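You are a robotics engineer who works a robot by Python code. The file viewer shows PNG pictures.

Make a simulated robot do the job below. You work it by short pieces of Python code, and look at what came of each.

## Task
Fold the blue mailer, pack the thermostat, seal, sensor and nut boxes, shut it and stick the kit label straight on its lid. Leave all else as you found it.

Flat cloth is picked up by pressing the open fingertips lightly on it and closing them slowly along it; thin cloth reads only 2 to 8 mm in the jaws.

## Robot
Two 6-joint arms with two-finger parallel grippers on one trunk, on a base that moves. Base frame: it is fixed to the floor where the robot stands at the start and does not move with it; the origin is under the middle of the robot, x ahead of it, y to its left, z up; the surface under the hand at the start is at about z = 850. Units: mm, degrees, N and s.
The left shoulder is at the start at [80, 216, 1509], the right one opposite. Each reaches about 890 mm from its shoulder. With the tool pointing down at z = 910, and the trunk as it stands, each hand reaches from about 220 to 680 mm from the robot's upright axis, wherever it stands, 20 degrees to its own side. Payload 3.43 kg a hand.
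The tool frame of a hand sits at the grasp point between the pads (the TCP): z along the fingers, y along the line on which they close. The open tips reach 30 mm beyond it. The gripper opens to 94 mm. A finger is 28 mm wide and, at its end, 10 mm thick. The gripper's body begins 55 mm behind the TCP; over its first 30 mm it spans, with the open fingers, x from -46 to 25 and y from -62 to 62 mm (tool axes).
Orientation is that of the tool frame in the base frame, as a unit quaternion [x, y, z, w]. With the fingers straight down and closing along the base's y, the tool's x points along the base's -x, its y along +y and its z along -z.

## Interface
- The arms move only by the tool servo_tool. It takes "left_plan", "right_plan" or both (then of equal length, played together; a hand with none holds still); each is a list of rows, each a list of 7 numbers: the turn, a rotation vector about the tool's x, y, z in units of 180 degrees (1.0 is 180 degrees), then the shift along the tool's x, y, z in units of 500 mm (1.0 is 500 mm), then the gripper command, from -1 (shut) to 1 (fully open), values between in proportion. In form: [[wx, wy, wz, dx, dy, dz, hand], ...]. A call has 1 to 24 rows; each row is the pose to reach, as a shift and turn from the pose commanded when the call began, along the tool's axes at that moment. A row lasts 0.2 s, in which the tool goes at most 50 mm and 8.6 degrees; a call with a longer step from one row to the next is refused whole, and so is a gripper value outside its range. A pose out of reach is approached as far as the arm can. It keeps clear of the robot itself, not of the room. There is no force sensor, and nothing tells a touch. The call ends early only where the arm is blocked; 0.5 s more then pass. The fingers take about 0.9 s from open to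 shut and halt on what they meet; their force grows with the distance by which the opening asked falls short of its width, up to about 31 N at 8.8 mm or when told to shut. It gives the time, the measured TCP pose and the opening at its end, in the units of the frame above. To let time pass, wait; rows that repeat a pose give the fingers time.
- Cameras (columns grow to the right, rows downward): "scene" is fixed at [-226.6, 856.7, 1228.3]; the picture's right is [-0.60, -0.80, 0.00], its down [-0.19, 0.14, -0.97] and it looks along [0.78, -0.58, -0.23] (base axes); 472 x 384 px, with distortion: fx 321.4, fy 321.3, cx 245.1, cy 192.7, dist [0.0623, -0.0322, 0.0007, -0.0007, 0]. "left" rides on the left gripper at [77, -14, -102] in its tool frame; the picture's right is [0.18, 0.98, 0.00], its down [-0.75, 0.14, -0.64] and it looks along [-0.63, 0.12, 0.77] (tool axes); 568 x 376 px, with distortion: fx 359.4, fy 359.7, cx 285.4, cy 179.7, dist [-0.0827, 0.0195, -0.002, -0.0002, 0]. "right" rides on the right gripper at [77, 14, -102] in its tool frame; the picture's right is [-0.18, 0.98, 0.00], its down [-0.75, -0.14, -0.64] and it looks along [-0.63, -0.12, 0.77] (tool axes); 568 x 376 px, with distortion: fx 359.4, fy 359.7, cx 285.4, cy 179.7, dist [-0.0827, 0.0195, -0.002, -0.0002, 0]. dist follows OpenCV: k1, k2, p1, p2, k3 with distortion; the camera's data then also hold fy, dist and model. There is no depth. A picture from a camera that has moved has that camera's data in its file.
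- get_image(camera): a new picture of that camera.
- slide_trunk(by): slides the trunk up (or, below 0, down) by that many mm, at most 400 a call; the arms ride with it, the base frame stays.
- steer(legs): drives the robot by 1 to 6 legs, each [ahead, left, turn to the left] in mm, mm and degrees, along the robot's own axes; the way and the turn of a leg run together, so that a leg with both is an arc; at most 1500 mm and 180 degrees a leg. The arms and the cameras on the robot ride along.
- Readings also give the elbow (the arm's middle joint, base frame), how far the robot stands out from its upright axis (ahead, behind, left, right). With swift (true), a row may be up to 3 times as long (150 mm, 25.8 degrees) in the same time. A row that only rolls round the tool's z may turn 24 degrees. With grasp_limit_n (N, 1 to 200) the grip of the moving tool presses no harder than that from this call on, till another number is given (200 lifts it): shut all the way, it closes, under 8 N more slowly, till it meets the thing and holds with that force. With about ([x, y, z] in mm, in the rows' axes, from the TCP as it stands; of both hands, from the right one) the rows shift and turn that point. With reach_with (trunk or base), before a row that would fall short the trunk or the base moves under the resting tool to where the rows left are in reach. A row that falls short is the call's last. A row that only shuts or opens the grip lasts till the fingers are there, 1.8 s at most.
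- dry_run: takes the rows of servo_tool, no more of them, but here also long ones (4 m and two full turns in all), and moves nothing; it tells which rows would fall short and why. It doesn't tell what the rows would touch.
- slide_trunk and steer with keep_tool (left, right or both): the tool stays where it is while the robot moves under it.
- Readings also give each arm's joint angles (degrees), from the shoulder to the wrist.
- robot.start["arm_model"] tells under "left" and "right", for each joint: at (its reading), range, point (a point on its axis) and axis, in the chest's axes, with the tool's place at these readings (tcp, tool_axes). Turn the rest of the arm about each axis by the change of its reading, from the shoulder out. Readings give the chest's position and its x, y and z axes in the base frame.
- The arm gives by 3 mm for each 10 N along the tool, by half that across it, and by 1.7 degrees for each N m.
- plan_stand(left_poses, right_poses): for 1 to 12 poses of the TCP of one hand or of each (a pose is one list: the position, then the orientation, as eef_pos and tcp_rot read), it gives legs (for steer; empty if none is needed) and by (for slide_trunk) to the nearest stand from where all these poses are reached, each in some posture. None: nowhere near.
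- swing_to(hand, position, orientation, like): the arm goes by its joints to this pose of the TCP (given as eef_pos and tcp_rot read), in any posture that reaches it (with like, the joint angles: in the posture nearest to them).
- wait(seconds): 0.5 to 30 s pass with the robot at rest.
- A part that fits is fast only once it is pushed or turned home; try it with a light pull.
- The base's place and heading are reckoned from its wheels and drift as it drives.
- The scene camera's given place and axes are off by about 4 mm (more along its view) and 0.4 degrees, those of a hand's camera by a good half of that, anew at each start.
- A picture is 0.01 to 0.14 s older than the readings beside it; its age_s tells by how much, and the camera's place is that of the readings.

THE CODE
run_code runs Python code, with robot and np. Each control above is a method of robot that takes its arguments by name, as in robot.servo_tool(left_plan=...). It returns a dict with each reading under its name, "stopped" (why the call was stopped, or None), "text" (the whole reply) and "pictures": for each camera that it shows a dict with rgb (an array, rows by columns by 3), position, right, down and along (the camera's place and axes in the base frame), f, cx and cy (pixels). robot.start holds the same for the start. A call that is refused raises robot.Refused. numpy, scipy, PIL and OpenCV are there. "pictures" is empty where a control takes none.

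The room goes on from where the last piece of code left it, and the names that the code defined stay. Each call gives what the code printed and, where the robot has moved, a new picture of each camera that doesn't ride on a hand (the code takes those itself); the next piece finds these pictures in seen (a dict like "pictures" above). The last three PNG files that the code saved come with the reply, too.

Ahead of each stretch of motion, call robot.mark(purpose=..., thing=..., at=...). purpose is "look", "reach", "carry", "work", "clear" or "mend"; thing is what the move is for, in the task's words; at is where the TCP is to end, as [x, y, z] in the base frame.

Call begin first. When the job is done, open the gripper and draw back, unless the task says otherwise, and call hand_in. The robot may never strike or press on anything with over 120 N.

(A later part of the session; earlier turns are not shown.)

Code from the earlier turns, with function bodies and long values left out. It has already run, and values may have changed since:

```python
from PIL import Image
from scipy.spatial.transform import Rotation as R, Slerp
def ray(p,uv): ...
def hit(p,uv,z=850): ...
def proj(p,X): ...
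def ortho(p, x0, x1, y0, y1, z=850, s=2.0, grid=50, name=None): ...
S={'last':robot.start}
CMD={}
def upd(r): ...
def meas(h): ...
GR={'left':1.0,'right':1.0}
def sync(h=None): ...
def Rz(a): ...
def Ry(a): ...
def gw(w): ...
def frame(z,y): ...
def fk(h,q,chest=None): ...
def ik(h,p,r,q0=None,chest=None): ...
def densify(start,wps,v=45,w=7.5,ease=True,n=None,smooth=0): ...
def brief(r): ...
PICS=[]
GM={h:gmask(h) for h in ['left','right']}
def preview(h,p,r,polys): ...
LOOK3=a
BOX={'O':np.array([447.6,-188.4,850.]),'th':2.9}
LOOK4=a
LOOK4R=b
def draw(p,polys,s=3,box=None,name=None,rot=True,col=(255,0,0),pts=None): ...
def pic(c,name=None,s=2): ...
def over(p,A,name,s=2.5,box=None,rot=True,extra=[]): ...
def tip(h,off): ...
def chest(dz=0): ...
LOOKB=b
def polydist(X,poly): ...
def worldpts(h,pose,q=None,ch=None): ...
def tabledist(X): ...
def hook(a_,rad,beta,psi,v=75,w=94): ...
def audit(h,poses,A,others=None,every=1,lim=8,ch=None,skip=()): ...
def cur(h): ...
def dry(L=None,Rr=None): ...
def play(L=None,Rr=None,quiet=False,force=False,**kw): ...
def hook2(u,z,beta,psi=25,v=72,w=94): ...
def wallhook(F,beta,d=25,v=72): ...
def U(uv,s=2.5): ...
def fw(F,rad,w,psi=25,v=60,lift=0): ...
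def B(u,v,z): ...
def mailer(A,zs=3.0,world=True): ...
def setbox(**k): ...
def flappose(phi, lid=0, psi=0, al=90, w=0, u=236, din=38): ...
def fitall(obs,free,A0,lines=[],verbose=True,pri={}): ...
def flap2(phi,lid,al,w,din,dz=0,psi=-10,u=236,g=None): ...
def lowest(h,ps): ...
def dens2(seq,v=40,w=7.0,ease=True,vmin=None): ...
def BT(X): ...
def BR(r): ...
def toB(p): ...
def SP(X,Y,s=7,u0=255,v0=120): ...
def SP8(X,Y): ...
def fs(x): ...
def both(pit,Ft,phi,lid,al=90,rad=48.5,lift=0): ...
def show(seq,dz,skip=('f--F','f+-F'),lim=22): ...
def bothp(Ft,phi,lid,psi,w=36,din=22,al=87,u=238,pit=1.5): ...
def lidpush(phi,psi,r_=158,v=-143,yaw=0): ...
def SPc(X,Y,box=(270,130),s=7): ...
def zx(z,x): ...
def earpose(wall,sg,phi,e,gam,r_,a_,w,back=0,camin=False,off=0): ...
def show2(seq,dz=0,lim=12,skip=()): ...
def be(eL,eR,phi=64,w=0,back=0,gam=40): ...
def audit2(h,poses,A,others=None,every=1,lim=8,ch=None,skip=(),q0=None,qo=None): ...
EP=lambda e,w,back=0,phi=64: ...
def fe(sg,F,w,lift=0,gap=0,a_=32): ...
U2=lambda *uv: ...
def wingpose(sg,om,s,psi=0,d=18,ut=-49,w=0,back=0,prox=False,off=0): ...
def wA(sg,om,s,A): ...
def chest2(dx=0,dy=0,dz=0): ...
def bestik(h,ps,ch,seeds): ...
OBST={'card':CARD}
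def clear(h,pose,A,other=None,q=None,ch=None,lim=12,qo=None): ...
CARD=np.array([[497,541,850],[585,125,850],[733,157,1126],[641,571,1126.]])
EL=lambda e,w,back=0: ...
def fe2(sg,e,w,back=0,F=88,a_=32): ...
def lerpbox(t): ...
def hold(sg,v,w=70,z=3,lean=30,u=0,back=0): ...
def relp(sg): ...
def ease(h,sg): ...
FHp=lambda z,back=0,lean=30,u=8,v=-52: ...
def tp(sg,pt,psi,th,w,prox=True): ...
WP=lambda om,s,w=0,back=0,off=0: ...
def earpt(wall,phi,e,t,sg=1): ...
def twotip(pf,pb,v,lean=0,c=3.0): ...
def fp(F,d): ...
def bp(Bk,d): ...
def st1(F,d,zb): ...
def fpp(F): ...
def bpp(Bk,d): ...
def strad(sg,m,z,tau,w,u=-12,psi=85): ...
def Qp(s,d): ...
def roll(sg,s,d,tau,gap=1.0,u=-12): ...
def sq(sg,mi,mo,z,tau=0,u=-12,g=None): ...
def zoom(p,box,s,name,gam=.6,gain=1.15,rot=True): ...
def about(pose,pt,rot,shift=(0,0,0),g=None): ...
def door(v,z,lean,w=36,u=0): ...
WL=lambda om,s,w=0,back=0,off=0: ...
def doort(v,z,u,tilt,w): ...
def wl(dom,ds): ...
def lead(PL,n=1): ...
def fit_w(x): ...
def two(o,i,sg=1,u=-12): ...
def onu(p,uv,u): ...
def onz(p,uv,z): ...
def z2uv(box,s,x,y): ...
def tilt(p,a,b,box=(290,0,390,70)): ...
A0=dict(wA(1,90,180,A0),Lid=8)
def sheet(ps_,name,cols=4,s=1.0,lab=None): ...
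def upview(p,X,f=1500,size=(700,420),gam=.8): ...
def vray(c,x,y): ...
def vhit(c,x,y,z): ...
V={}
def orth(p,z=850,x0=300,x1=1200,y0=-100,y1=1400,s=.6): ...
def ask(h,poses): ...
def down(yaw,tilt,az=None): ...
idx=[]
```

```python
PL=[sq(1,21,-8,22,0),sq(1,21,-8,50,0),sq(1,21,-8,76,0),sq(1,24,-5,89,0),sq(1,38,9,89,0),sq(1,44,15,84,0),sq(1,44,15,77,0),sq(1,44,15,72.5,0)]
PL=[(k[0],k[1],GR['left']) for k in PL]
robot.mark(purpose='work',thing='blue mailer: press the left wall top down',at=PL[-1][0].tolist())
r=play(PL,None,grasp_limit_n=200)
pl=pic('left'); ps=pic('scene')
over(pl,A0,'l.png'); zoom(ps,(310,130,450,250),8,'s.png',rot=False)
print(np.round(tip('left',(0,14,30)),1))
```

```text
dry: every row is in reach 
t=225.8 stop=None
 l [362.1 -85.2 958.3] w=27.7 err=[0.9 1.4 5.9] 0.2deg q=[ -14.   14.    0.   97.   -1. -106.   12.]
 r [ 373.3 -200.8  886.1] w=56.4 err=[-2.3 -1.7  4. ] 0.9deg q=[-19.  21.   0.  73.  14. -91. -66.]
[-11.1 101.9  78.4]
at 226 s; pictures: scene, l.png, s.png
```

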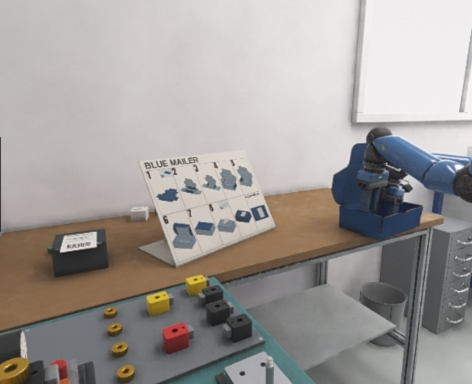

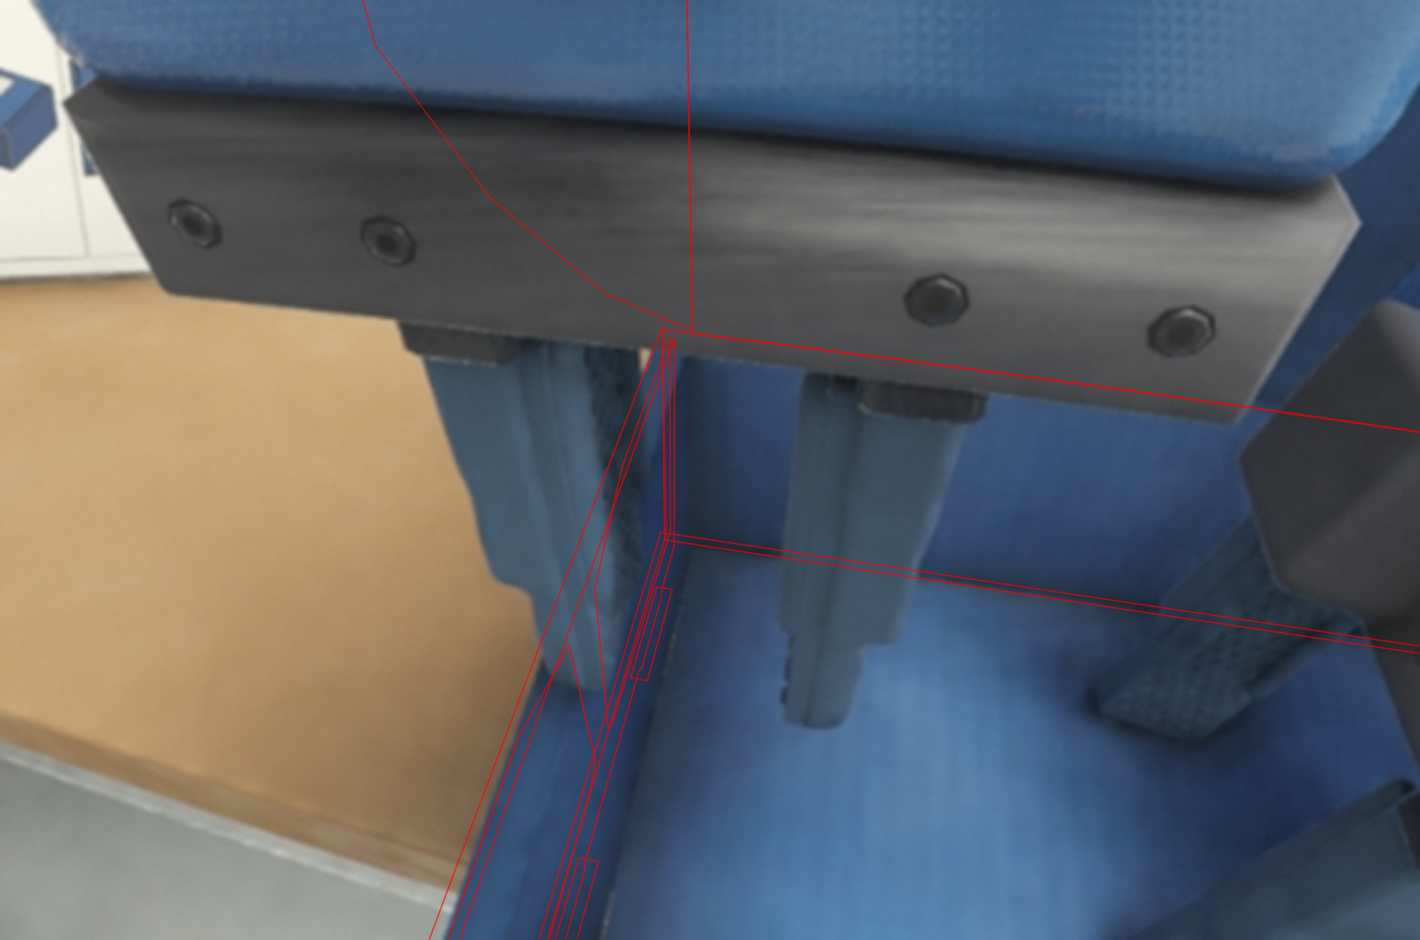

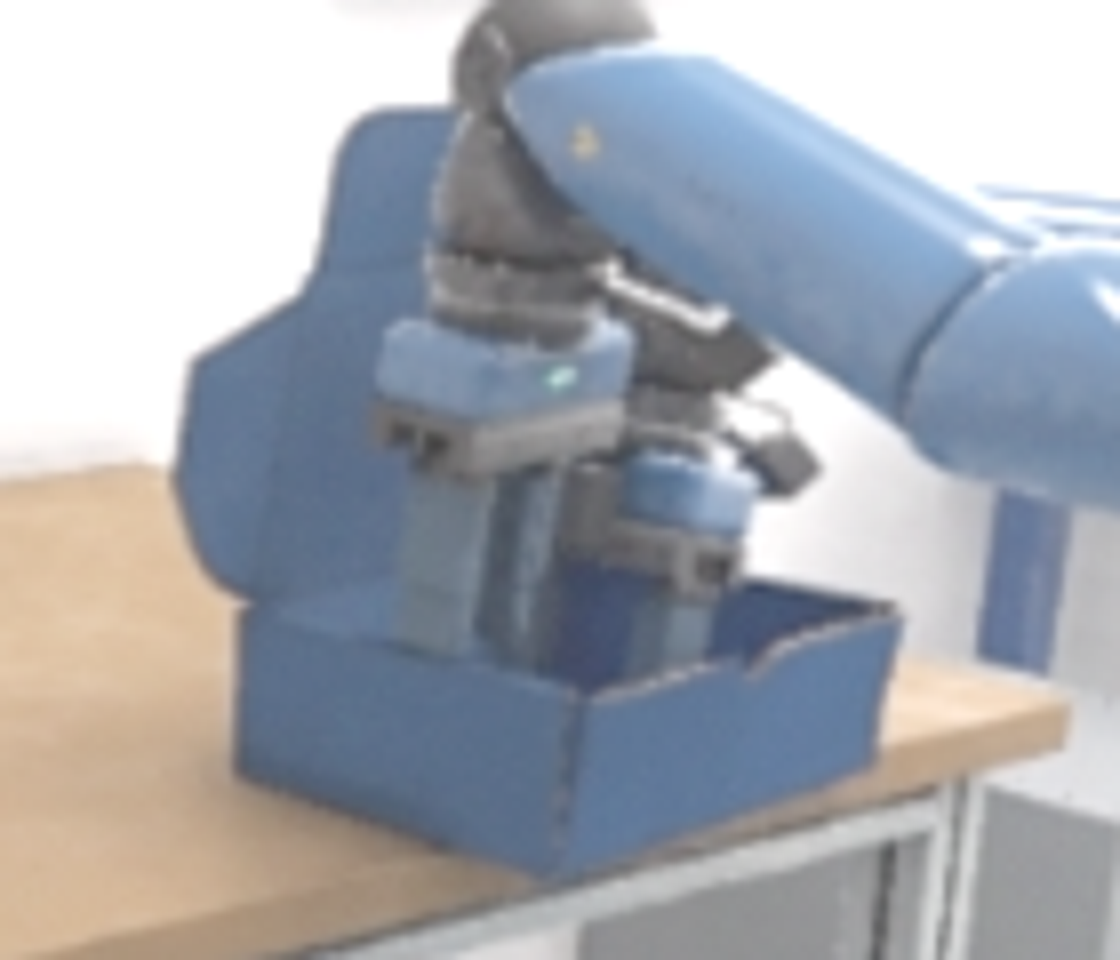

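```python
def base_pose(): return np.array(S['last']['robot x, y, heading'],float)
def chest_at(x,y,hd,z=1507.3): return (np.array([x,y,z],float),Rz(hd).as_matrix())
def shoulder(h,ch): return ch[0]+ch[1]@np.array([79.7,215.5*(1 if h=='left' else -1),0])
def carry(pose,ch0,ch1):
    M=ch1[1]@ch0[1].T; return (ch1[0]+M@(pose[0]-ch0[0]),R.from_matrix(M)*pose[1])+tuple(pose[2:])
ch_now=chest(); CHF=chest_at(147,182,-60.8)
print(ch_now[0],shoulder('left',CHF))
def tool(az,tilt,side,camaz):
    """tool leaning outward along azimuth az by tilt and to the left by side; camera toward azimuth camaz"""
    z=Rz(az).apply([np.tan(np.radians(tilt)),np.tan(np.radians(side)),-1]); return zx(z,Rz(camaz).apply([1,0,0]))
def boxpoly(c,l,w,h,yaw):
    q=np.array([[l,w],[-l,w],[-l,-w],[l,-w]])/2; b=np.c_[q,np.zeros(4)]; b=Rz(yaw).apply(b)+[c[0],c[1],850]; return [b,b+[0,0,h]]
ITP=boxpoly((900,115),90,35,28,-5)+boxpoly((990,360),55,55,15,-8)+boxpoly((965,460),55,55,40,-23)+boxpoly((780,400),100,200,1,10)+[np.array(CARD,float)]
ims=[]
for (P_,tl,sd,ca,w) in [((860,80,1190),22,10,-105,0),((860,80,1190),22,20,-90,0),((850,100,1190),22,15,-60,0),((850,100,1190),22,15,-130,0)]:
    rr=tool(-15,tl,sd,ca); q,e=ik('left',np.array(P_,float),rr,[45,20,0,90,0,-100,90],CHF); print(np.round(q),round(e,1),np.round(fk('left',q,CHF)[2][3]))
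    ims.append(preview('left',P_,rr,ITP))
Image.fromarray(np.vstack([np.hstack(ims[:2]),np.hstack(ims[2:])])).save('a.png')
```

```text
[-158.9 -188.6 1422.2] [ 374.   217.6 1507.3]
[  40.   23.    0.  110.  -12. -112.   91.] 0.0 [ 537.  157. 1187.]
[  36.   23.    0.  108.  -24. -111.  105.] 0.0 [ 534.  145. 1188.]
[  40.   21.    0.  113.  -17. -112.  130.] 0.0 [ 526.  161. 1181.]
[  40.   21.    0.  113.  -17. -112.   64.] 0.0 [ 526.  161. 1181.]
at 226 s; pictures: a.png
```

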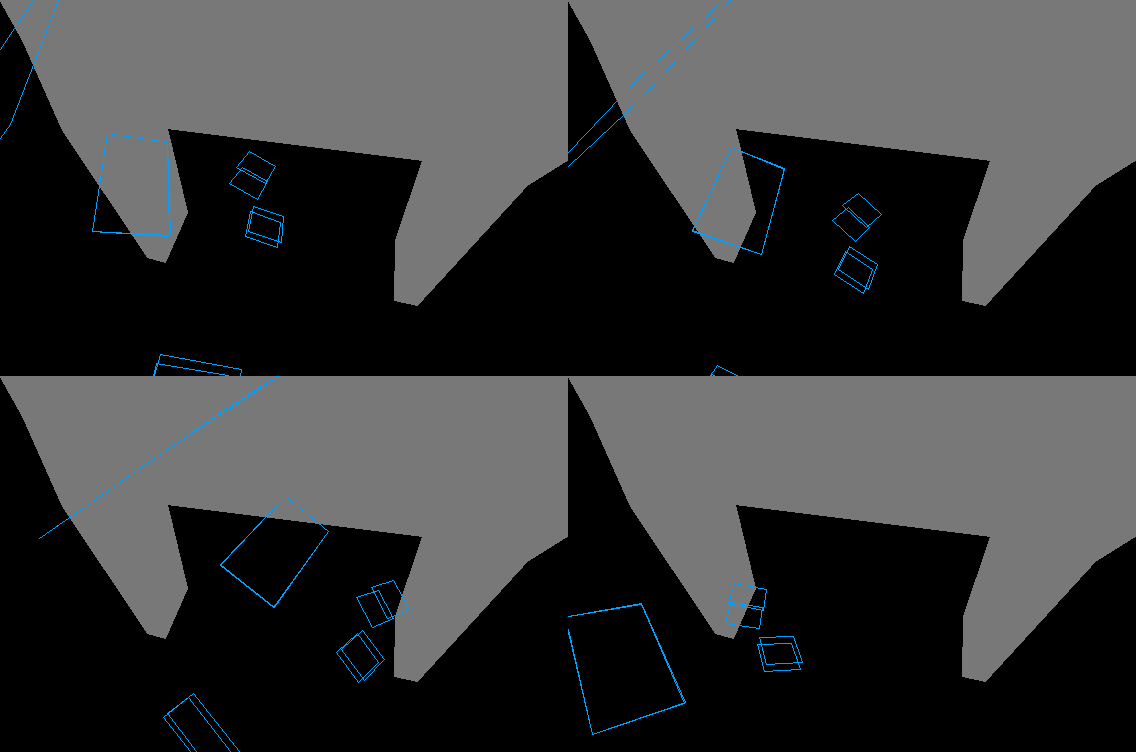

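```python
TLf=(np.array([855.,90,1195]),tool(-15,23,10,-112),gw(58))
TL=carry(TLf,CHF,ch_now); print(np.round(TL[0]))
sync('left')
Lc=cur('left'); Rc_=cur('right')
du=BR(R.identity()).apply([1,0,0])
R1=(Rc_[0]+[0,0,1.5],Rc_[1],Rc_[2])
RS=[(R1[0]+du*d,R1[1],R1[2]) for d in (0,6,20,40,60,74,80)]
Rup=[(RS[-1][0]+du*-8+[0,0,30],Rc_[1],Rc_[2]),(RS[-1][0]+du*-35+[0,-5,112],Rc_[1],Rc_[2]),(np.array([340.,-290,1035]),tool(0,5,8,-92),Rc_[2]),(np.array([215.,-600,1050]),tool(0,5,3,-90),gw(80))]
PR=RS+densify(RS[-1],Rup,v=45,w=7)
PL=densify(Lc,[(Lc[0]+[-3,0,35],Lc[1],Lc[2]),(np.array([345.,0,1040]),Slerp([0,1],R.concatenate([Lc[1],TL[1]]))(.25),gw(40)),TL],v=45,w=7,n=len(PR))
print(len(PL),len(PR))
O0=BOX['O'].copy()
def Asl(i):
    d=[0,6,20,40,60,74,80][min(i,6)]; BOX['O']=O0+du*d; return A0
audit2('left',PL,Asl,others=PR); audit2('right',PR,Asl,others=PL,skip=('f+-base','f--base')); BOX['O']=O0.copy()
dry(PL,PR)
```

```text
[ 273.  381. 1111.]
21 21
   l 4 [-91. 153. 179.] IK 2 []
   l 5 [-109.  171.  189.] IK 4 []
   l 6 [-121.  196.  194.] IK 5 []
   l 7 [-127.  222.  199.] IK 4 []
   l 8 [-133.  248.  204.] IK 4 []
   l 9 [-140.  274.  209.] IK 3 []
   l 10 [-146.  301.  214.] IK 3 []
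   l 11 [-152.  327.  219.] IK 2 []
left 21 rows, ik 4.7 min [ -14.    8.    0.  100.  -12. -115.   12.] max [  41.   22.    0.  124.   -1. -110.   83.] step 5.0 end [  41.   22.    0.  113.  -12. -112.   83.]
   r 0 [  5. -25.  34.]  ['f+-table 3', 'f--table -1', 'body-Lid 0', 'wrist-Lid 1', 'wrist-Tuck 0', 'wrist-FlR 7']
   r 1 [  5. -25.  34.]  ['f+-table 3', 'f--table -1', 'body-Lid 0', 'wrist-Lid 1', 'wrist-Tuck 0', 'wrist-FlR 7']
   r 2 [  5. -25.  34.]  ['f+-table 3', 'f--table -1', 'body-Lid 0', 'wrist-Lid 1', 'wrist-Tuck 0', 'wrist-FlR 7']
   r 3 [  5. -25.  34.]  ['f+-table 3', 'f--table -1', 'body-Lid 0', 'wrist-Lid 1', 'wrist-Tuck 0', 'wrist-FlR 7']
   r 4 [  5. -25.  34.]  ['f+-table 3', 'f--table -1', 'body-Lid 0', 'wrist-Lid 1', 'wrist-Tuck 0', 'wrist-FlR 7']
   r 5 [  5. -25.  34.]  ['f+-table 3', 'f--table -1', 'body-Lid 0', 'wrist-Lid 1', 'wrist-Tuck 0', 'wrist-FlR 7']
   r 6 [  5. -25.  34.]  ['f+-table 3', 'f--table -1', 'body-Lid 0', 'wrist-Lid 1', 'wrist-Tuck 0', 'wrist-FlR 7']
   r 7 [ -0. -25.  55.]  ['body-Lid 0', 'wrist-Tuck 0']
   r 8 [-14. -27.  97.]  ['wrist-Tuck 6']
   r 12 [-107. -121.  185.] IK 13 []
   r 13 [-121. -162.  187.] IK 20 []
   r 14 [-136. -204.  189.] IK 26 []
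   r 15 [-150. -246.  191.] IK 31 []
   r 16 [-165. -287.  193.] IK 35 []
   r 17 [-179. -329.  195.] IK 38 []
   r 18 [-194. -371.  197.] IK 40 []
   r 19 [-208. -413.  199.] IK 43 []
   r 20 [-215. -433.  200.] IK 43 []
right 21 rows, ik 43.3 min [ -19.   -1.    0.   44.    7. -115. -123.] max [ 36.  38.   0. 129.  14. -81. -65.] step 13.0 end [  36.    0.    0.  128.    7. -115. -123.]
dry: left hand would fall short: row 6, 7, 8, 9 (row 6: joint 5 at its end (1 is at the shoulder); short by 11.0 mm and 3.0 degrees; another posture of the arm reaches the last pose; with reach_with the robot looks for a place from which the rows are in reach)
right hand would fall short: row 13, 14, 15, 16, 17, 18, 19, 20, 21 (row 13: joint 5 at its end (1 is at the shoulder); short by 45.0 mm and 3.0 degrees; no clear posture reaches the last pose from here; it does with the base -141.0 mm ahead and 141.0 to the left; it does with the tool turned by [-11.0, -11.0, -1.0] degrees about the base axes; with reach_with the robot looks for a place from which the rows are in reach)
at 226 s; pictures: scene
```

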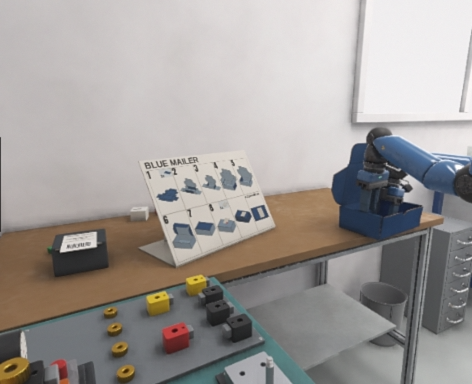

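```python
from scipy.interpolate import PchipInterpolator
def jpath(h,start,keys,ch=None,q0=None,v=45,w=7.5,n=None,ease=True,show=False):
    """start: pose; keys: poses (p,r,g) or ('q',q,g). Smooth in joint space, returns rows (poses)"""
    q,e=ik(h,start[0],start[1],q0,ch); Q=[q]; G=[start[2]]; E=[(start[0]-fk(h,q,ch)[0])]
    for k in keys:
        if isinstance(k[0],str): q=np.array(k[1],float); E.append(np.zeros(3))
        else:
            q,e=ik(h,k[0],k[1],k[3] if len(k)>3 else q,ch); E.append(np.zeros(3))
            if e>1: print('key out of reach',np.round(k[0]),round(e,1),np.round(q))
        Q.append(q); G.append(k[2])
    Q=np.array(Q); F=[fk(h,q,ch) for q in Q]
    T=np.r_[0,np.cumsum([max(np.linalg.norm(F[i+1][0]-F[i][0])/v,np.degrees((F[i+1][1]*F[i][1].inv()).magnitude())/w,.2) for i in range(len(Q)-1)])]
    sp=PchipInterpolator(T,Q); ts=np.linspace(0,T[-1],200); FF=[fk(h,sp(t),ch) for t in ts]; gs=np.interp(ts,T,G)
    c=np.r_[0,np.cumsum([max(np.linalg.norm(FF[i+1][0]-FF[i][0])/v,np.degrees((FF[i+1][1]*FF[i][1].inv()).magnitude())/w,abs(gs[i+1]-gs[i])/.6,1e-6) for i in range(199)])]
    N=max(int(np.ceil(c[-1]+(1 if ease else 0))),n or 1); wt=np.ones(N)
    if ease and N>=3: wt[0]=wt[-1]=.5
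    tt=np.interp(np.cumsum(wt)/wt.sum()*c[-1],c,ts); out=[]
    for t in tt:
        p,r_,_=fk(h,sp(t),ch); out.append((p,r_,float(np.interp(t,T,G))))
    return out
Rk=[(RS[-1][0]+du*-10+[0,0,30],Rc_[1],Rc_[2]),(RS[-1][0]+du*-38+[0,-6,112],about(Rc_,(0,0,0),Ry(-6))[1],Rc_[2]),(np.array([365.,-340,990]),tool(0,10,8,-92),Rc_[2]),('q',[35,10,0,97,0,-110,-125],gw(80))]
PR=RS+jpath('right',RS[-1],Rk)
PL=jpath('left',Lc,[(Lc[0]+[-3,0,30],Lc[1],Lc[2]),TL],n=len(PR))
print(len(PL),len(PR),np.round(PR[-1][0]))
audit2('left',PL,Asl,others=PR); audit2('right',PR,Asl,others=PL,skip=('f+-base','f--base','f+-t','f--t')); BOX['O']=O0.copy()
dry(PL,PR)
```

```text
22 22 [ 248. -639.  925.]
left 22 rows, ik 0.0 min [ -14.   15.    0.  100.  -12. -112.   12.] max [  41.   22.    0.  113.   -1. -110.   83.] step 4.0 end [  41.   22.    0.  113.  -12. -112.   83.]
   r 0 [  5. -25.  34.]  ['body-Lid 0', 'wrist-Lid 1', 'wrist-Tuck 0', 'wrist-FlR 7']
   r 1 [  5. -25.  34.]  ['body-Lid 0', 'wrist-Lid 1', 'wrist-Tuck 0', 'wrist-FlR 7']
   r 2 [  5. -25.  34.]  ['body-Lid 0', 'wrist-Lid 1', 'wrist-Tuck 0', 'wrist-FlR 7']
   r 3 [  5. -25.  34.]  ['body-Lid 0', 'wrist-Lid 1', 'wrist-Tuck 0', 'wrist-FlR 7']
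   r 4 [  5. -25.  34.]  ['body-Lid 0', 'wrist-Lid 1', 'wrist-Tuck 0', 'wrist-FlR 7']
   r 5 [  5. -25.  34.]  ['body-Lid 0', 'wrist-Lid 1', 'wrist-Tuck 0', 'wrist-FlR 7']
   r 6 [  5. -25.  34.]  ['body-Lid 0', 'wrist-Lid 1', 'wrist-Tuck 0', 'wrist-FlR 7']
   r 7 [ -2. -25.  54.]  ['body-Lid 1', 'wrist-Tuck 0']
right 22 rows, ik 0.0 min [ -19.   10.    0.   44.    0. -110. -125.] max [ 35.  38.   0. 105.  14. -81. -65.] step 14.0 end [  35.   10.    0.   97.    0. -110. -125.]
dry: every row is in reach
at 226 s; pictures: scene
```

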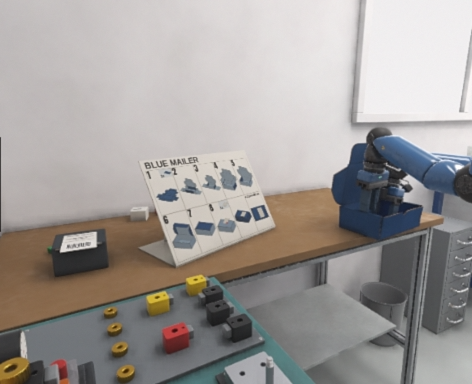

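```python
robot.mark(purpose='carry',thing='blue mailer: slide it back from the bench edge',at=RS[-1][0].tolist())
r=play(PL,PR)
prA=pic('right','r0.png',2); ch_A=chest()
def trunk(by,**k):
    c0=chest(); r=robot.slide_trunk(by=float(by),**k); upd(r)
    for h in ('left','right'):
        if k.get('keep_tool') not in (h,'both'): CMD[h]=(CMD[h][0]+chest()[0]-c0[0],CMD[h][1])
    if r['stopped']: print(r['text'])
    return r
robot.mark(purpose='reach',thing='item boxes behind the card',at=(PL[-1][0]+[0,0,85]).tolist())
r=trunk(85); brief(r); print(chest()[0])
prB=pic('right','r.png',2); ps=pic('scene')
BOX['O']=O0+du*80+[0,-2,0]
draw(ps,list(mailer(A0).values()),7,(290,120,450,250),'s2.png',rot=False);
```

```text
dry: every row is in reach 
t=232.0 stop=None
 l [ 271.8  379.3 1106.4] w=57.2 err=[-1.1 -1.4 -4.7] 0.2deg q=[  42.   21.    0.  114.  -12. -112.   83.]
 r [ 246.3 -640.4  926.5] w=80.5 err=[-1.5 -1.2  1.4] 0.1deg q=[  35.   10.    0.   98.    0. -110. -125.]
t=233.6 stop=None
 l [ 271.5  380.3 1190.3] w=57.2 err=[-1.3 -1.4 -5.8] 0.3deg q=[  42.   21.    0.  114.  -12. -112.   83.]
 r [ 246.6 -639.9 1009.9] w=80.5 err=[-1.1 -1.7 -0.2] 0.1deg q=[  35.   10.    0.   98.    0. -110. -125.]
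[-156.8 -187.5 1505.5]
at 234 s; pictures: scene, r0.png, r.png, s2.png
```

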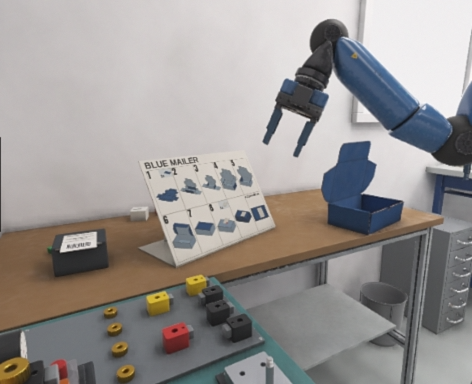

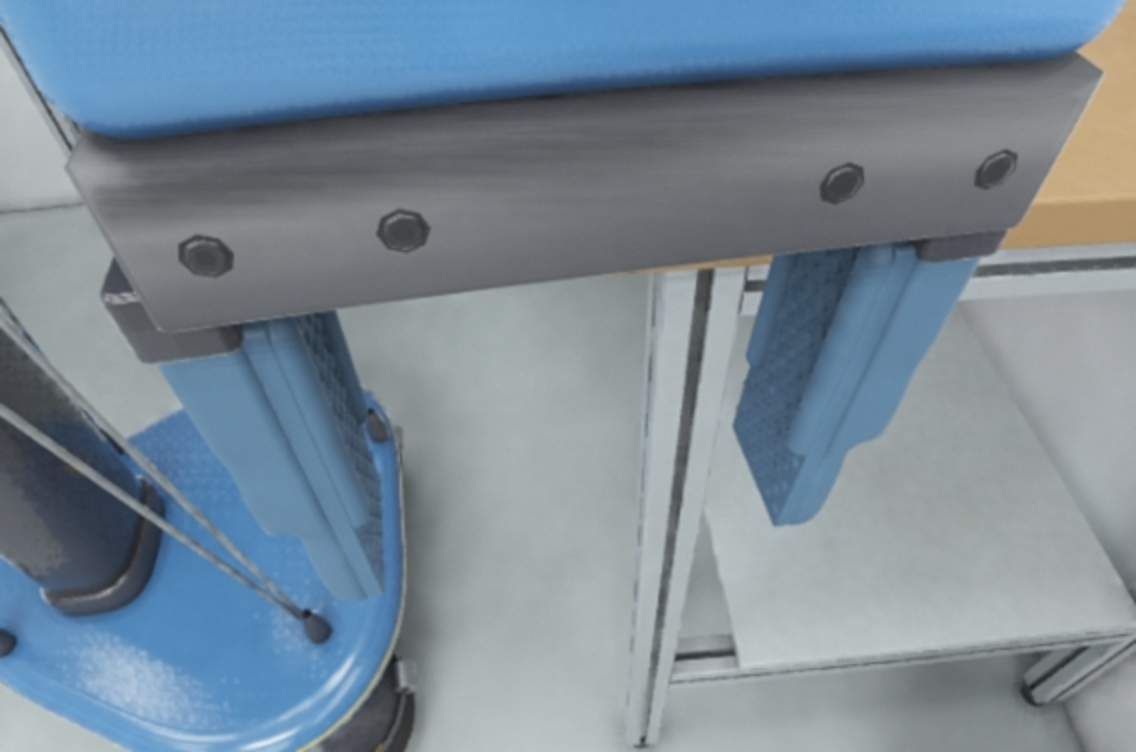

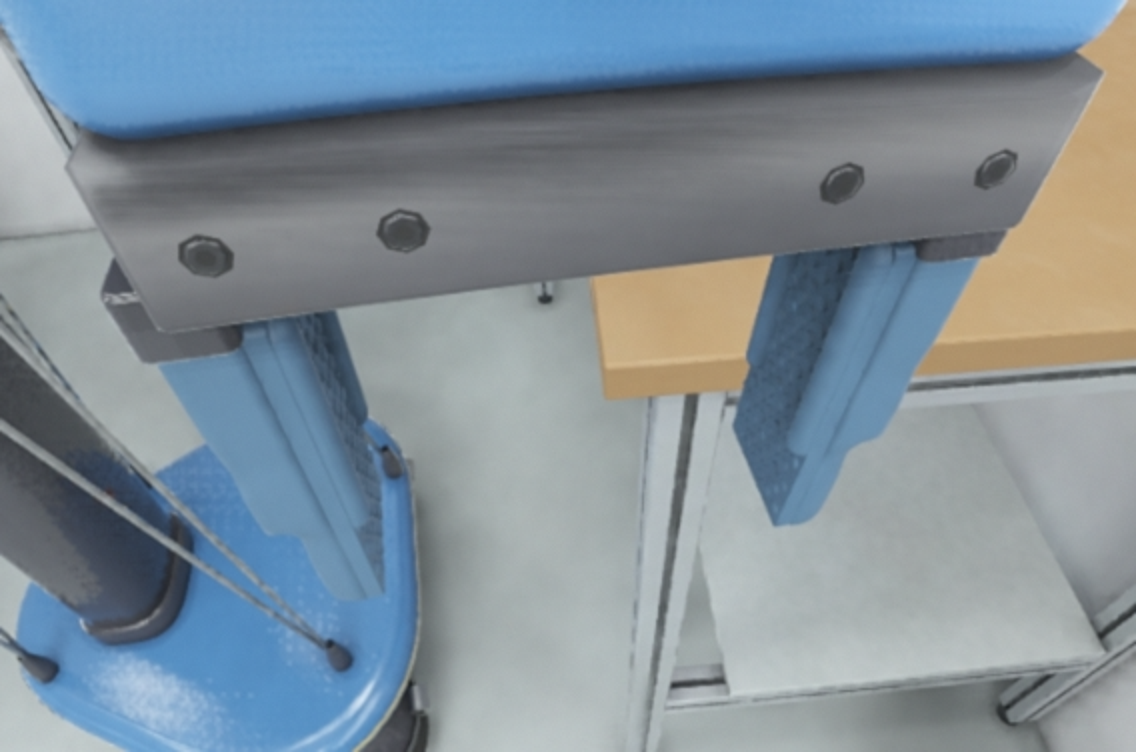

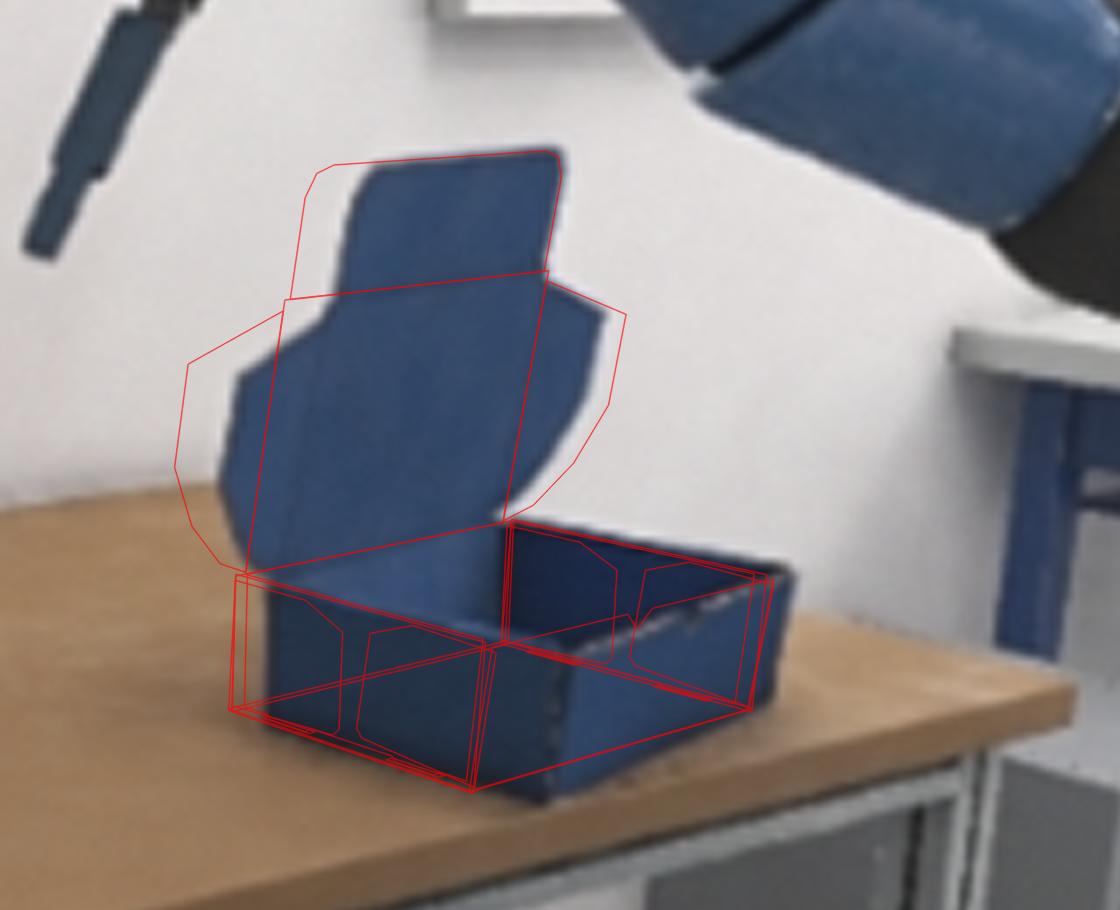

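```python
def tri(obs):
    A=np.zeros((3,3)); b=np.zeros(3)
    for p,uv in obs:
        d=ray(p,uv)[0]; d=d/np.linalg.norm(d); M=np.eye(3)-np.outer(d,d); A+=M; b+=M@p['position']
    X=np.linalg.solve(A,b); return X,[round(float(np.linalg.norm(proj(p,X[None])[0]-np.ravel(uv))),1) for p,uv in obs]
bp=base_pose(); print(bp)
def rob(X): return Rz(-bp[2]).apply(X-np.r_[bp[:2],0])
for n,a,b in [('anchorFR',(318,628),(338,655)),('anchorFL',(378,425),(392,462)),('anchorB',(3,643),(42,668)),('shelf',(738,667),(730,695)),('shelfback',(1136,628),(1105,657)),('backfoot',(1032,692),(1008,714))]:
    X,e=tri([(prA,U2(*a)),(prB,U2(*b))]); print(n,np.round(X),np.round(rob(X)),e)
print('green leg foot',np.round(hit(prB,U2(545,298),0)))
def sz(box,s,x,y): return np.array([[box[0]+(x+.5)/s-.5,box[1]+(y+.5)/s-.5]])
bx=(290,120,450,250)
obs=[(ps,sz(bx,7,545,803),'oL',0),(ps,sz(bx,7,267,727),'oL',1),(ps,sz(bx,7,775,703),'oR',0),(ps,sz(bx,7,793,568),'F',6),(ps,sz(bx,7,573,660),'F',2),(ps,sz(bx,7,237,377),'FlL',4),(ps,sz(bx,7,330,318),'FlL',5),(ps,sz(bx,7,604,315),'FlR',4)]
A0=fitall(obs,['x','y','th','Lid'],A0)
draw(ps,list(mailer(A0).values()),7,bx,'s2.png',rot=False)
im=ortho(prB,-700,700,-700,700,z=280,s=.7,grid=100,name='o.png')
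```

```text
[-158.9 -188.3   -0.7]
anchorFR [ -30. -314.  208.] [ 130. -124.  208.] [0.1, 0.0]
anchorFL [ 67. -71. 276.] [225. 120. 276.] [0.1, 0.0]
anchorB [-444. -250.  199.] [-284.  -65.  199.] [0.2, 0.2]
shelf [ 433. -481.  262.] [ 595. -286.  262.] [0.7, 0.7]
shelfback [ 971. -519.  147.] [1134. -317.  147.] [1.2, 1.2]
backfoot [ 880. -532.   12.] [1043. -331.   12.] [0.7, 0.7]
green leg foot [[383. 536.   0.]]
{'x': 435.3, 'y': -184.6, 'th': 4.7, 'Lid': 6.9} res [ 0.7  0.3  0.3 -0.  -1.   0.6 -0.4  0.9 -0.2 -0.5  0.6 -0.5 -0.9 -0.2  0.9 -0.4]
at 234 s; pictures: s2.png, o.png
```

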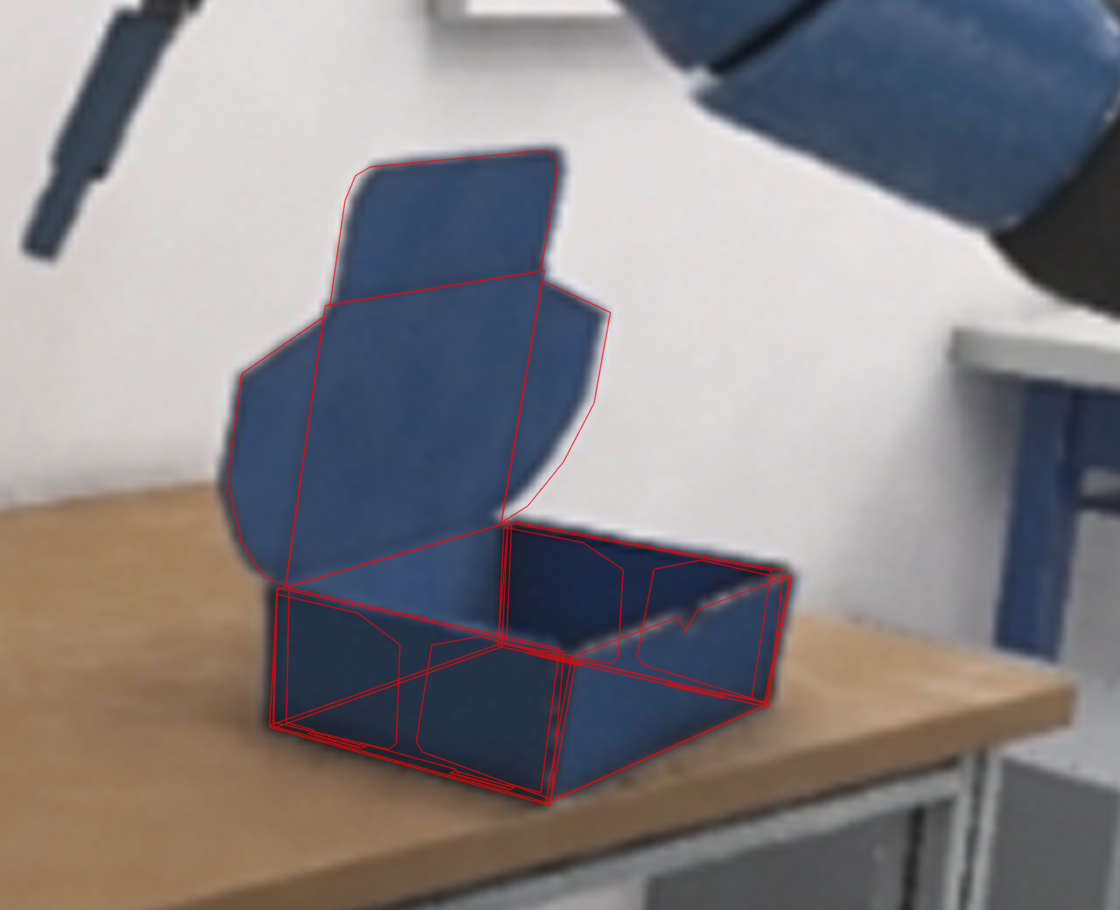

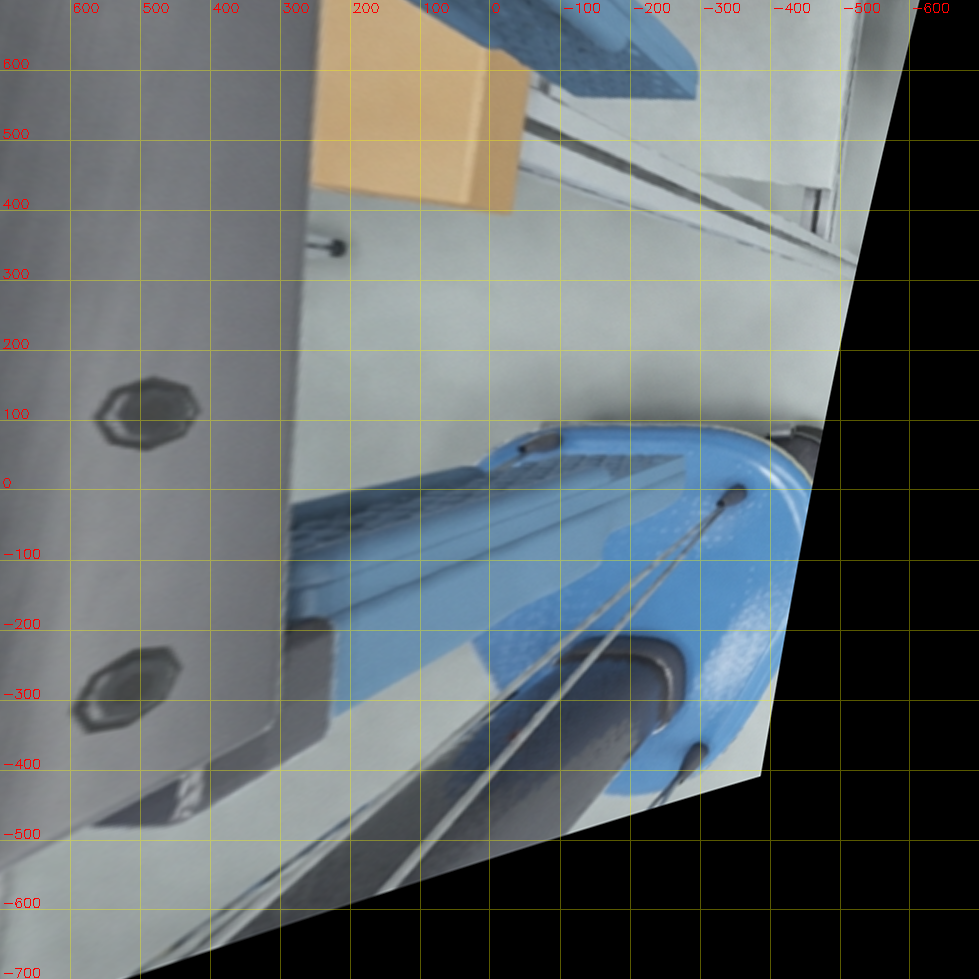

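```python
a=ortho(prB,-650,450,-600,400,z=195,s=.8,grid=100); b=ortho(prA,-650,450,-600,400,z=195,s=.8,grid=100)
Image.fromarray(np.hstack([a,b])).save('o.png')
for n,a_,b_ in [('anchorFR',(318,628),(338,655)),('anchorFL',(378,425),(392,462)),('anchorB',(3,643),(42,668))]:
    print(n,np.round(rob(hit(prA,U2(*a_),205)[0])),np.round(rob(hit(prB,U2(*b_),205)[0])))
print(S['last']['stands out'])
sheet([PICS[i][1] for i in (81,122,133,92)],'b.png',2,1.5,[81,122,133,92])
```

```text
anchorFR [ 129. -123.  205.] [ 129. -123.  205.]
anchorFL [208. 182. 205.] [210. 176. 205.]
anchorB [-279.  -69.  205.] [-279.  -68.  205.]
[494.0, 345.0, 616.0, 555.0]
at 234 s; pictures: o.png, b.png
```

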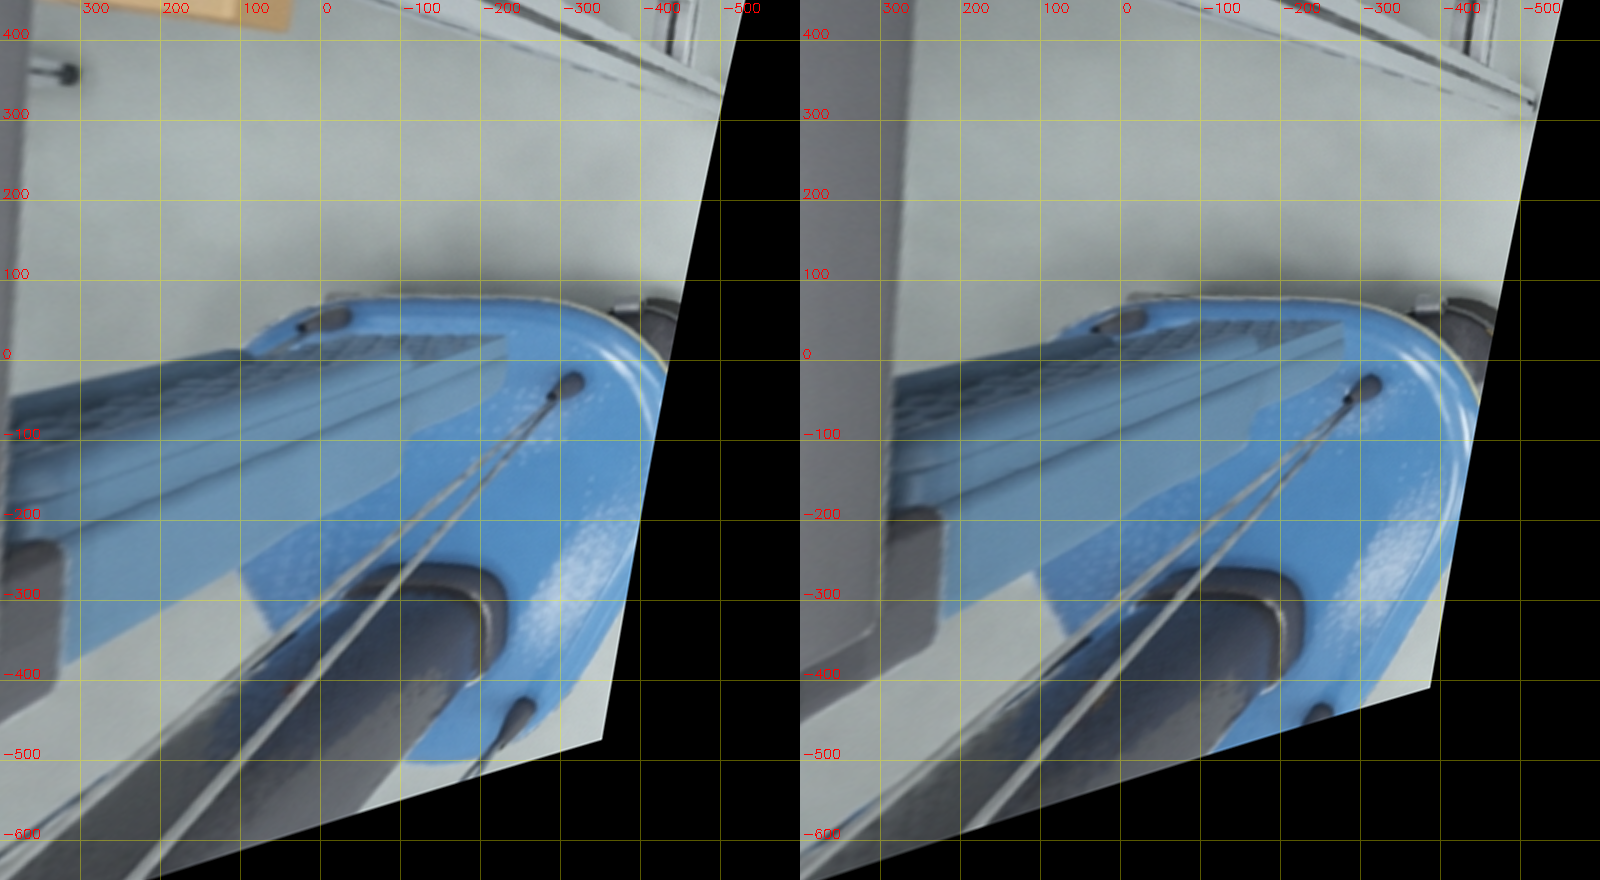

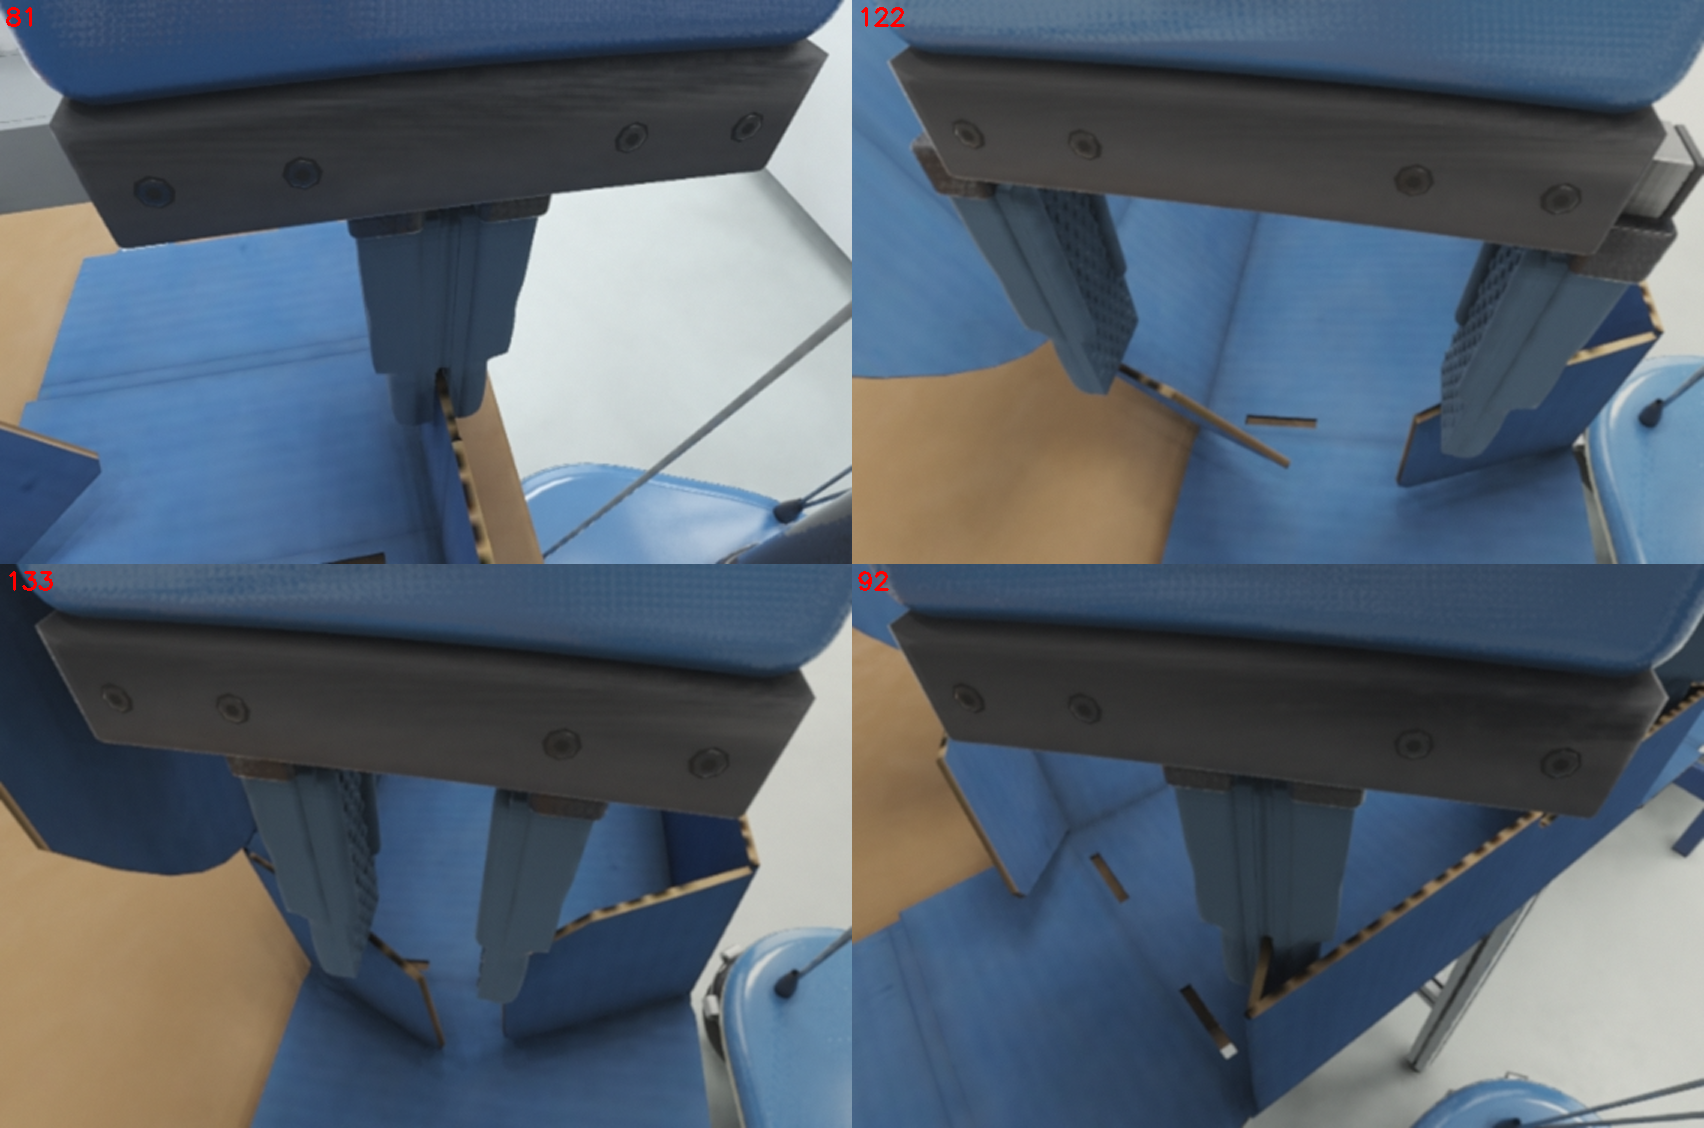

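```python
print(OBST)
print('wall', [np.round(vhit(V[164],x,y,850)[:2]).tolist() for x,y in [(200,232),(350,238),(600,243)]],[np.round(vhit(V[24],x,y,850)[:2]).tolist() for x,y in [(600,205),(690,235)]],[np.round(vhit(V[27],x,y,850)[:2]).tolist() for x,y in [(480,222),(690,238)]])
```

```text
{'card': array([[ 497.,  541.,  850.],
       [ 585.,  125.,  850.],
       [ 733.,  157., 1126.],
       [ 641.,  571., 1126.]])}
wall [[1010.0, 234.0], [1000.0, 171.0], [1001.0, 75.0]] [[1016.0, 307.0], [1010.0, 238.0]] [[976.0, 289.0], [967.0, 194.0]]
at 234 s; pictures: none, as the robot has not moved
```

```python
WALL=[975.,0.131]
PROP=np.array([[600,205,853],[744,236,853],[705,228,1050]],float)
def armsph(h,q,ch):
    pts=fk(h,q,ch)[2]; sh,el,kn,wr=pts[1],pts[3],pts[4],pts[5]
    C=[];Rd=[]
    for a,b,r0,r1 in ((sh,el,55,50),(el,kn,48,43),(kn,wr,42,37)):
        for t in np.linspace(0,1,25): C.append(a+(b-a)*t); Rd.append(r0+(r1-r0)*t)
    return np.array(C),np.array(Rd)
def gaps(h,pose,q,ch,A=None,held=None):
    C,Rd=armsph(h,q,ch); d=worldpts(h,pose); d.pop('wrist')
    t=np.linspace(-205,-115,6); C=np.vstack([C,pose[0]+pose[1].apply(np.c_[0*t,0*t,t])]); Rd=np.r_[Rd,np.full(6,42.)]
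    if held is not None: d['held']=pose[0]+pose[1].apply(held)
    H=np.vstack(list(d.values())); out={}
    out['armcard']=(polydist(C,OBST['card'])-Rd).min(); out['handcard']=min(polydist(H,OBST['card']).min(),polydist(H,PROP).min())
    w=lambda X:(WALL[0]+WALL[1]*X[:,1]-X[:,0])*.99
    out['wall']=min((w(C)-Rd).min(),w(H).min())
    M={k:v for k,v in mailer(A or A0,zs=1.5).items() if k in('Lid','Tuck','FlL','FlR')}
    out['lid']=min(min((polydist(C,p_)-Rd).min(),polydist(H,p_).min()) for p_ in M.values())
    M={k:v for k,v in mailer(A or A0,zs=1.5).items() if k in('F','Bk','iL','iR','oL','oR')}
    out['walls']=min(min((polydist(C,p_)-Rd).min(),polydist(H,p_).min()) for p_ in M.values())
    out['bench']=min((tabledist(C)-Rd).min(),tabledist(H).min())
    return out
def audit3(h,poses,ch=None,q0=None,held=None,lim=25,A=None,quiet=False):
    q=q0; G=[]; Q=[]; E=0
    for i,ps_ in enumerate(poses):
        c=ch[i] if isinstance(ch,list) else ch
        q,e=ik(h,ps_[0],ps_[1],q,c); g=gaps(h,ps_,q,c,A,held); G.append(g); Q.append(q); E=max(E,e)
        bad={k:int(v) for k,v in g.items() if v<lim}
        if (bad or e>1) and not quiet: print('  ',i,np.round(ps_[0]),'IK %.0f'%e if e>1 else '',bad,np.round(q[[1,3,5]]))
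    Q=np.array(Q); print(h,len(poses),'rows; ik',round(E,1),{k:int(min(g[k] for g in G)) for k in G[0]},'q min',np.round(Q.min(0)),'max',np.round(Q.max(0)))
    return Q
def leg_to(x,y,hd):
    b=base_pose(); th=hd-b[2]; d=Rz(-b[2]-th/2).apply([x-b[0],y-b[1],0])/np.sinc(th/360); return [float(d[0]),float(d[1]),float(th)]
def drive_check(leg,held=None):
    b=base_pose(); c0=chest(); chs=[]
    for t in np.linspace(0,1,13):
        th=leg[2]*t; d=Rz(b[2]+th/2).apply([leg[0]*t,leg[1]*t,0])*np.sinc(th/360); chs.append((c0[0]+d,Rz(th).as_matrix()@c0[1]))
    for h in ('left','right'):
        m=meas(h)+(GR[h],); audit3(h,[carry(m,c0,c) for c in chs],chs,held=held if h=='left' else None)
    print('end',np.round(chs[-1][0]),'left tcp',np.round(carry(meas('left'),c0,chs[-1])[0])); return chs[-1]
leg=leg_to(135,0,-45); print(leg); CH1=drive_check(leg)
```

```text
[202.7275258943067, 294.9422332189866, -44.3]
   10 [ 763.  183. 1190.]  {'handcard': 22} [  21.  113. -112.]
left 13 rows; ik 0.0 {'armcard': 127, 'handcard': 22, 'wall': 100, 'lid': 115, 'walls': 244, 'bench': 280} q min [  42.   21.    0.  113.  -12. -112.   83.] max [  42.   21.    0.  113.  -12. -112.   83.]
right 13 rows; ik 0.0 {'armcard': 698, 'handcard': 803, 'wall': 568, 'lid': 314, 'walls': 325, 'bench': 193} q min [  35.   10.    0.   97.    0. -110. -125.] max [  35.   10.    0.   97.    0. -110. -125.]
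end [ 137.    1. 1506.] left tcp [ 840.  108. 1190.]
at 234 s; pictures: none, as the robot has not moved
```

```python
leg=leg_to(135,-25,-48); print(leg); CH1=drive_check(leg)
```

```text
[206.2322264524384, 277.772080785494, -47.3]
left 13 rows; ik 0.0 {'armcard': 132, 'handcard': 27, 'wall': 87, 'lid': 84, 'walls': 224, 'bench': 280} q min [  42.   21.    0.  113.  -12. -112.   83.] max [  42.   21.    0.  113.  -12. -112.   83.]
right 13 rows; ik 0.0 {'armcard': 721, 'handcard': 803, 'wall': 568, 'lid': 314, 'walls': 325, 'bench': 193} q min [  35.   10.    0.   97.    0. -110. -125.] max [  35.   10.    0.   97.    0. -110. -125.]
end [ 137.  -24. 1506.] left tcp [ 845.   46. 1190.]
at 234 s; pictures: none, as the robot has not moved
```

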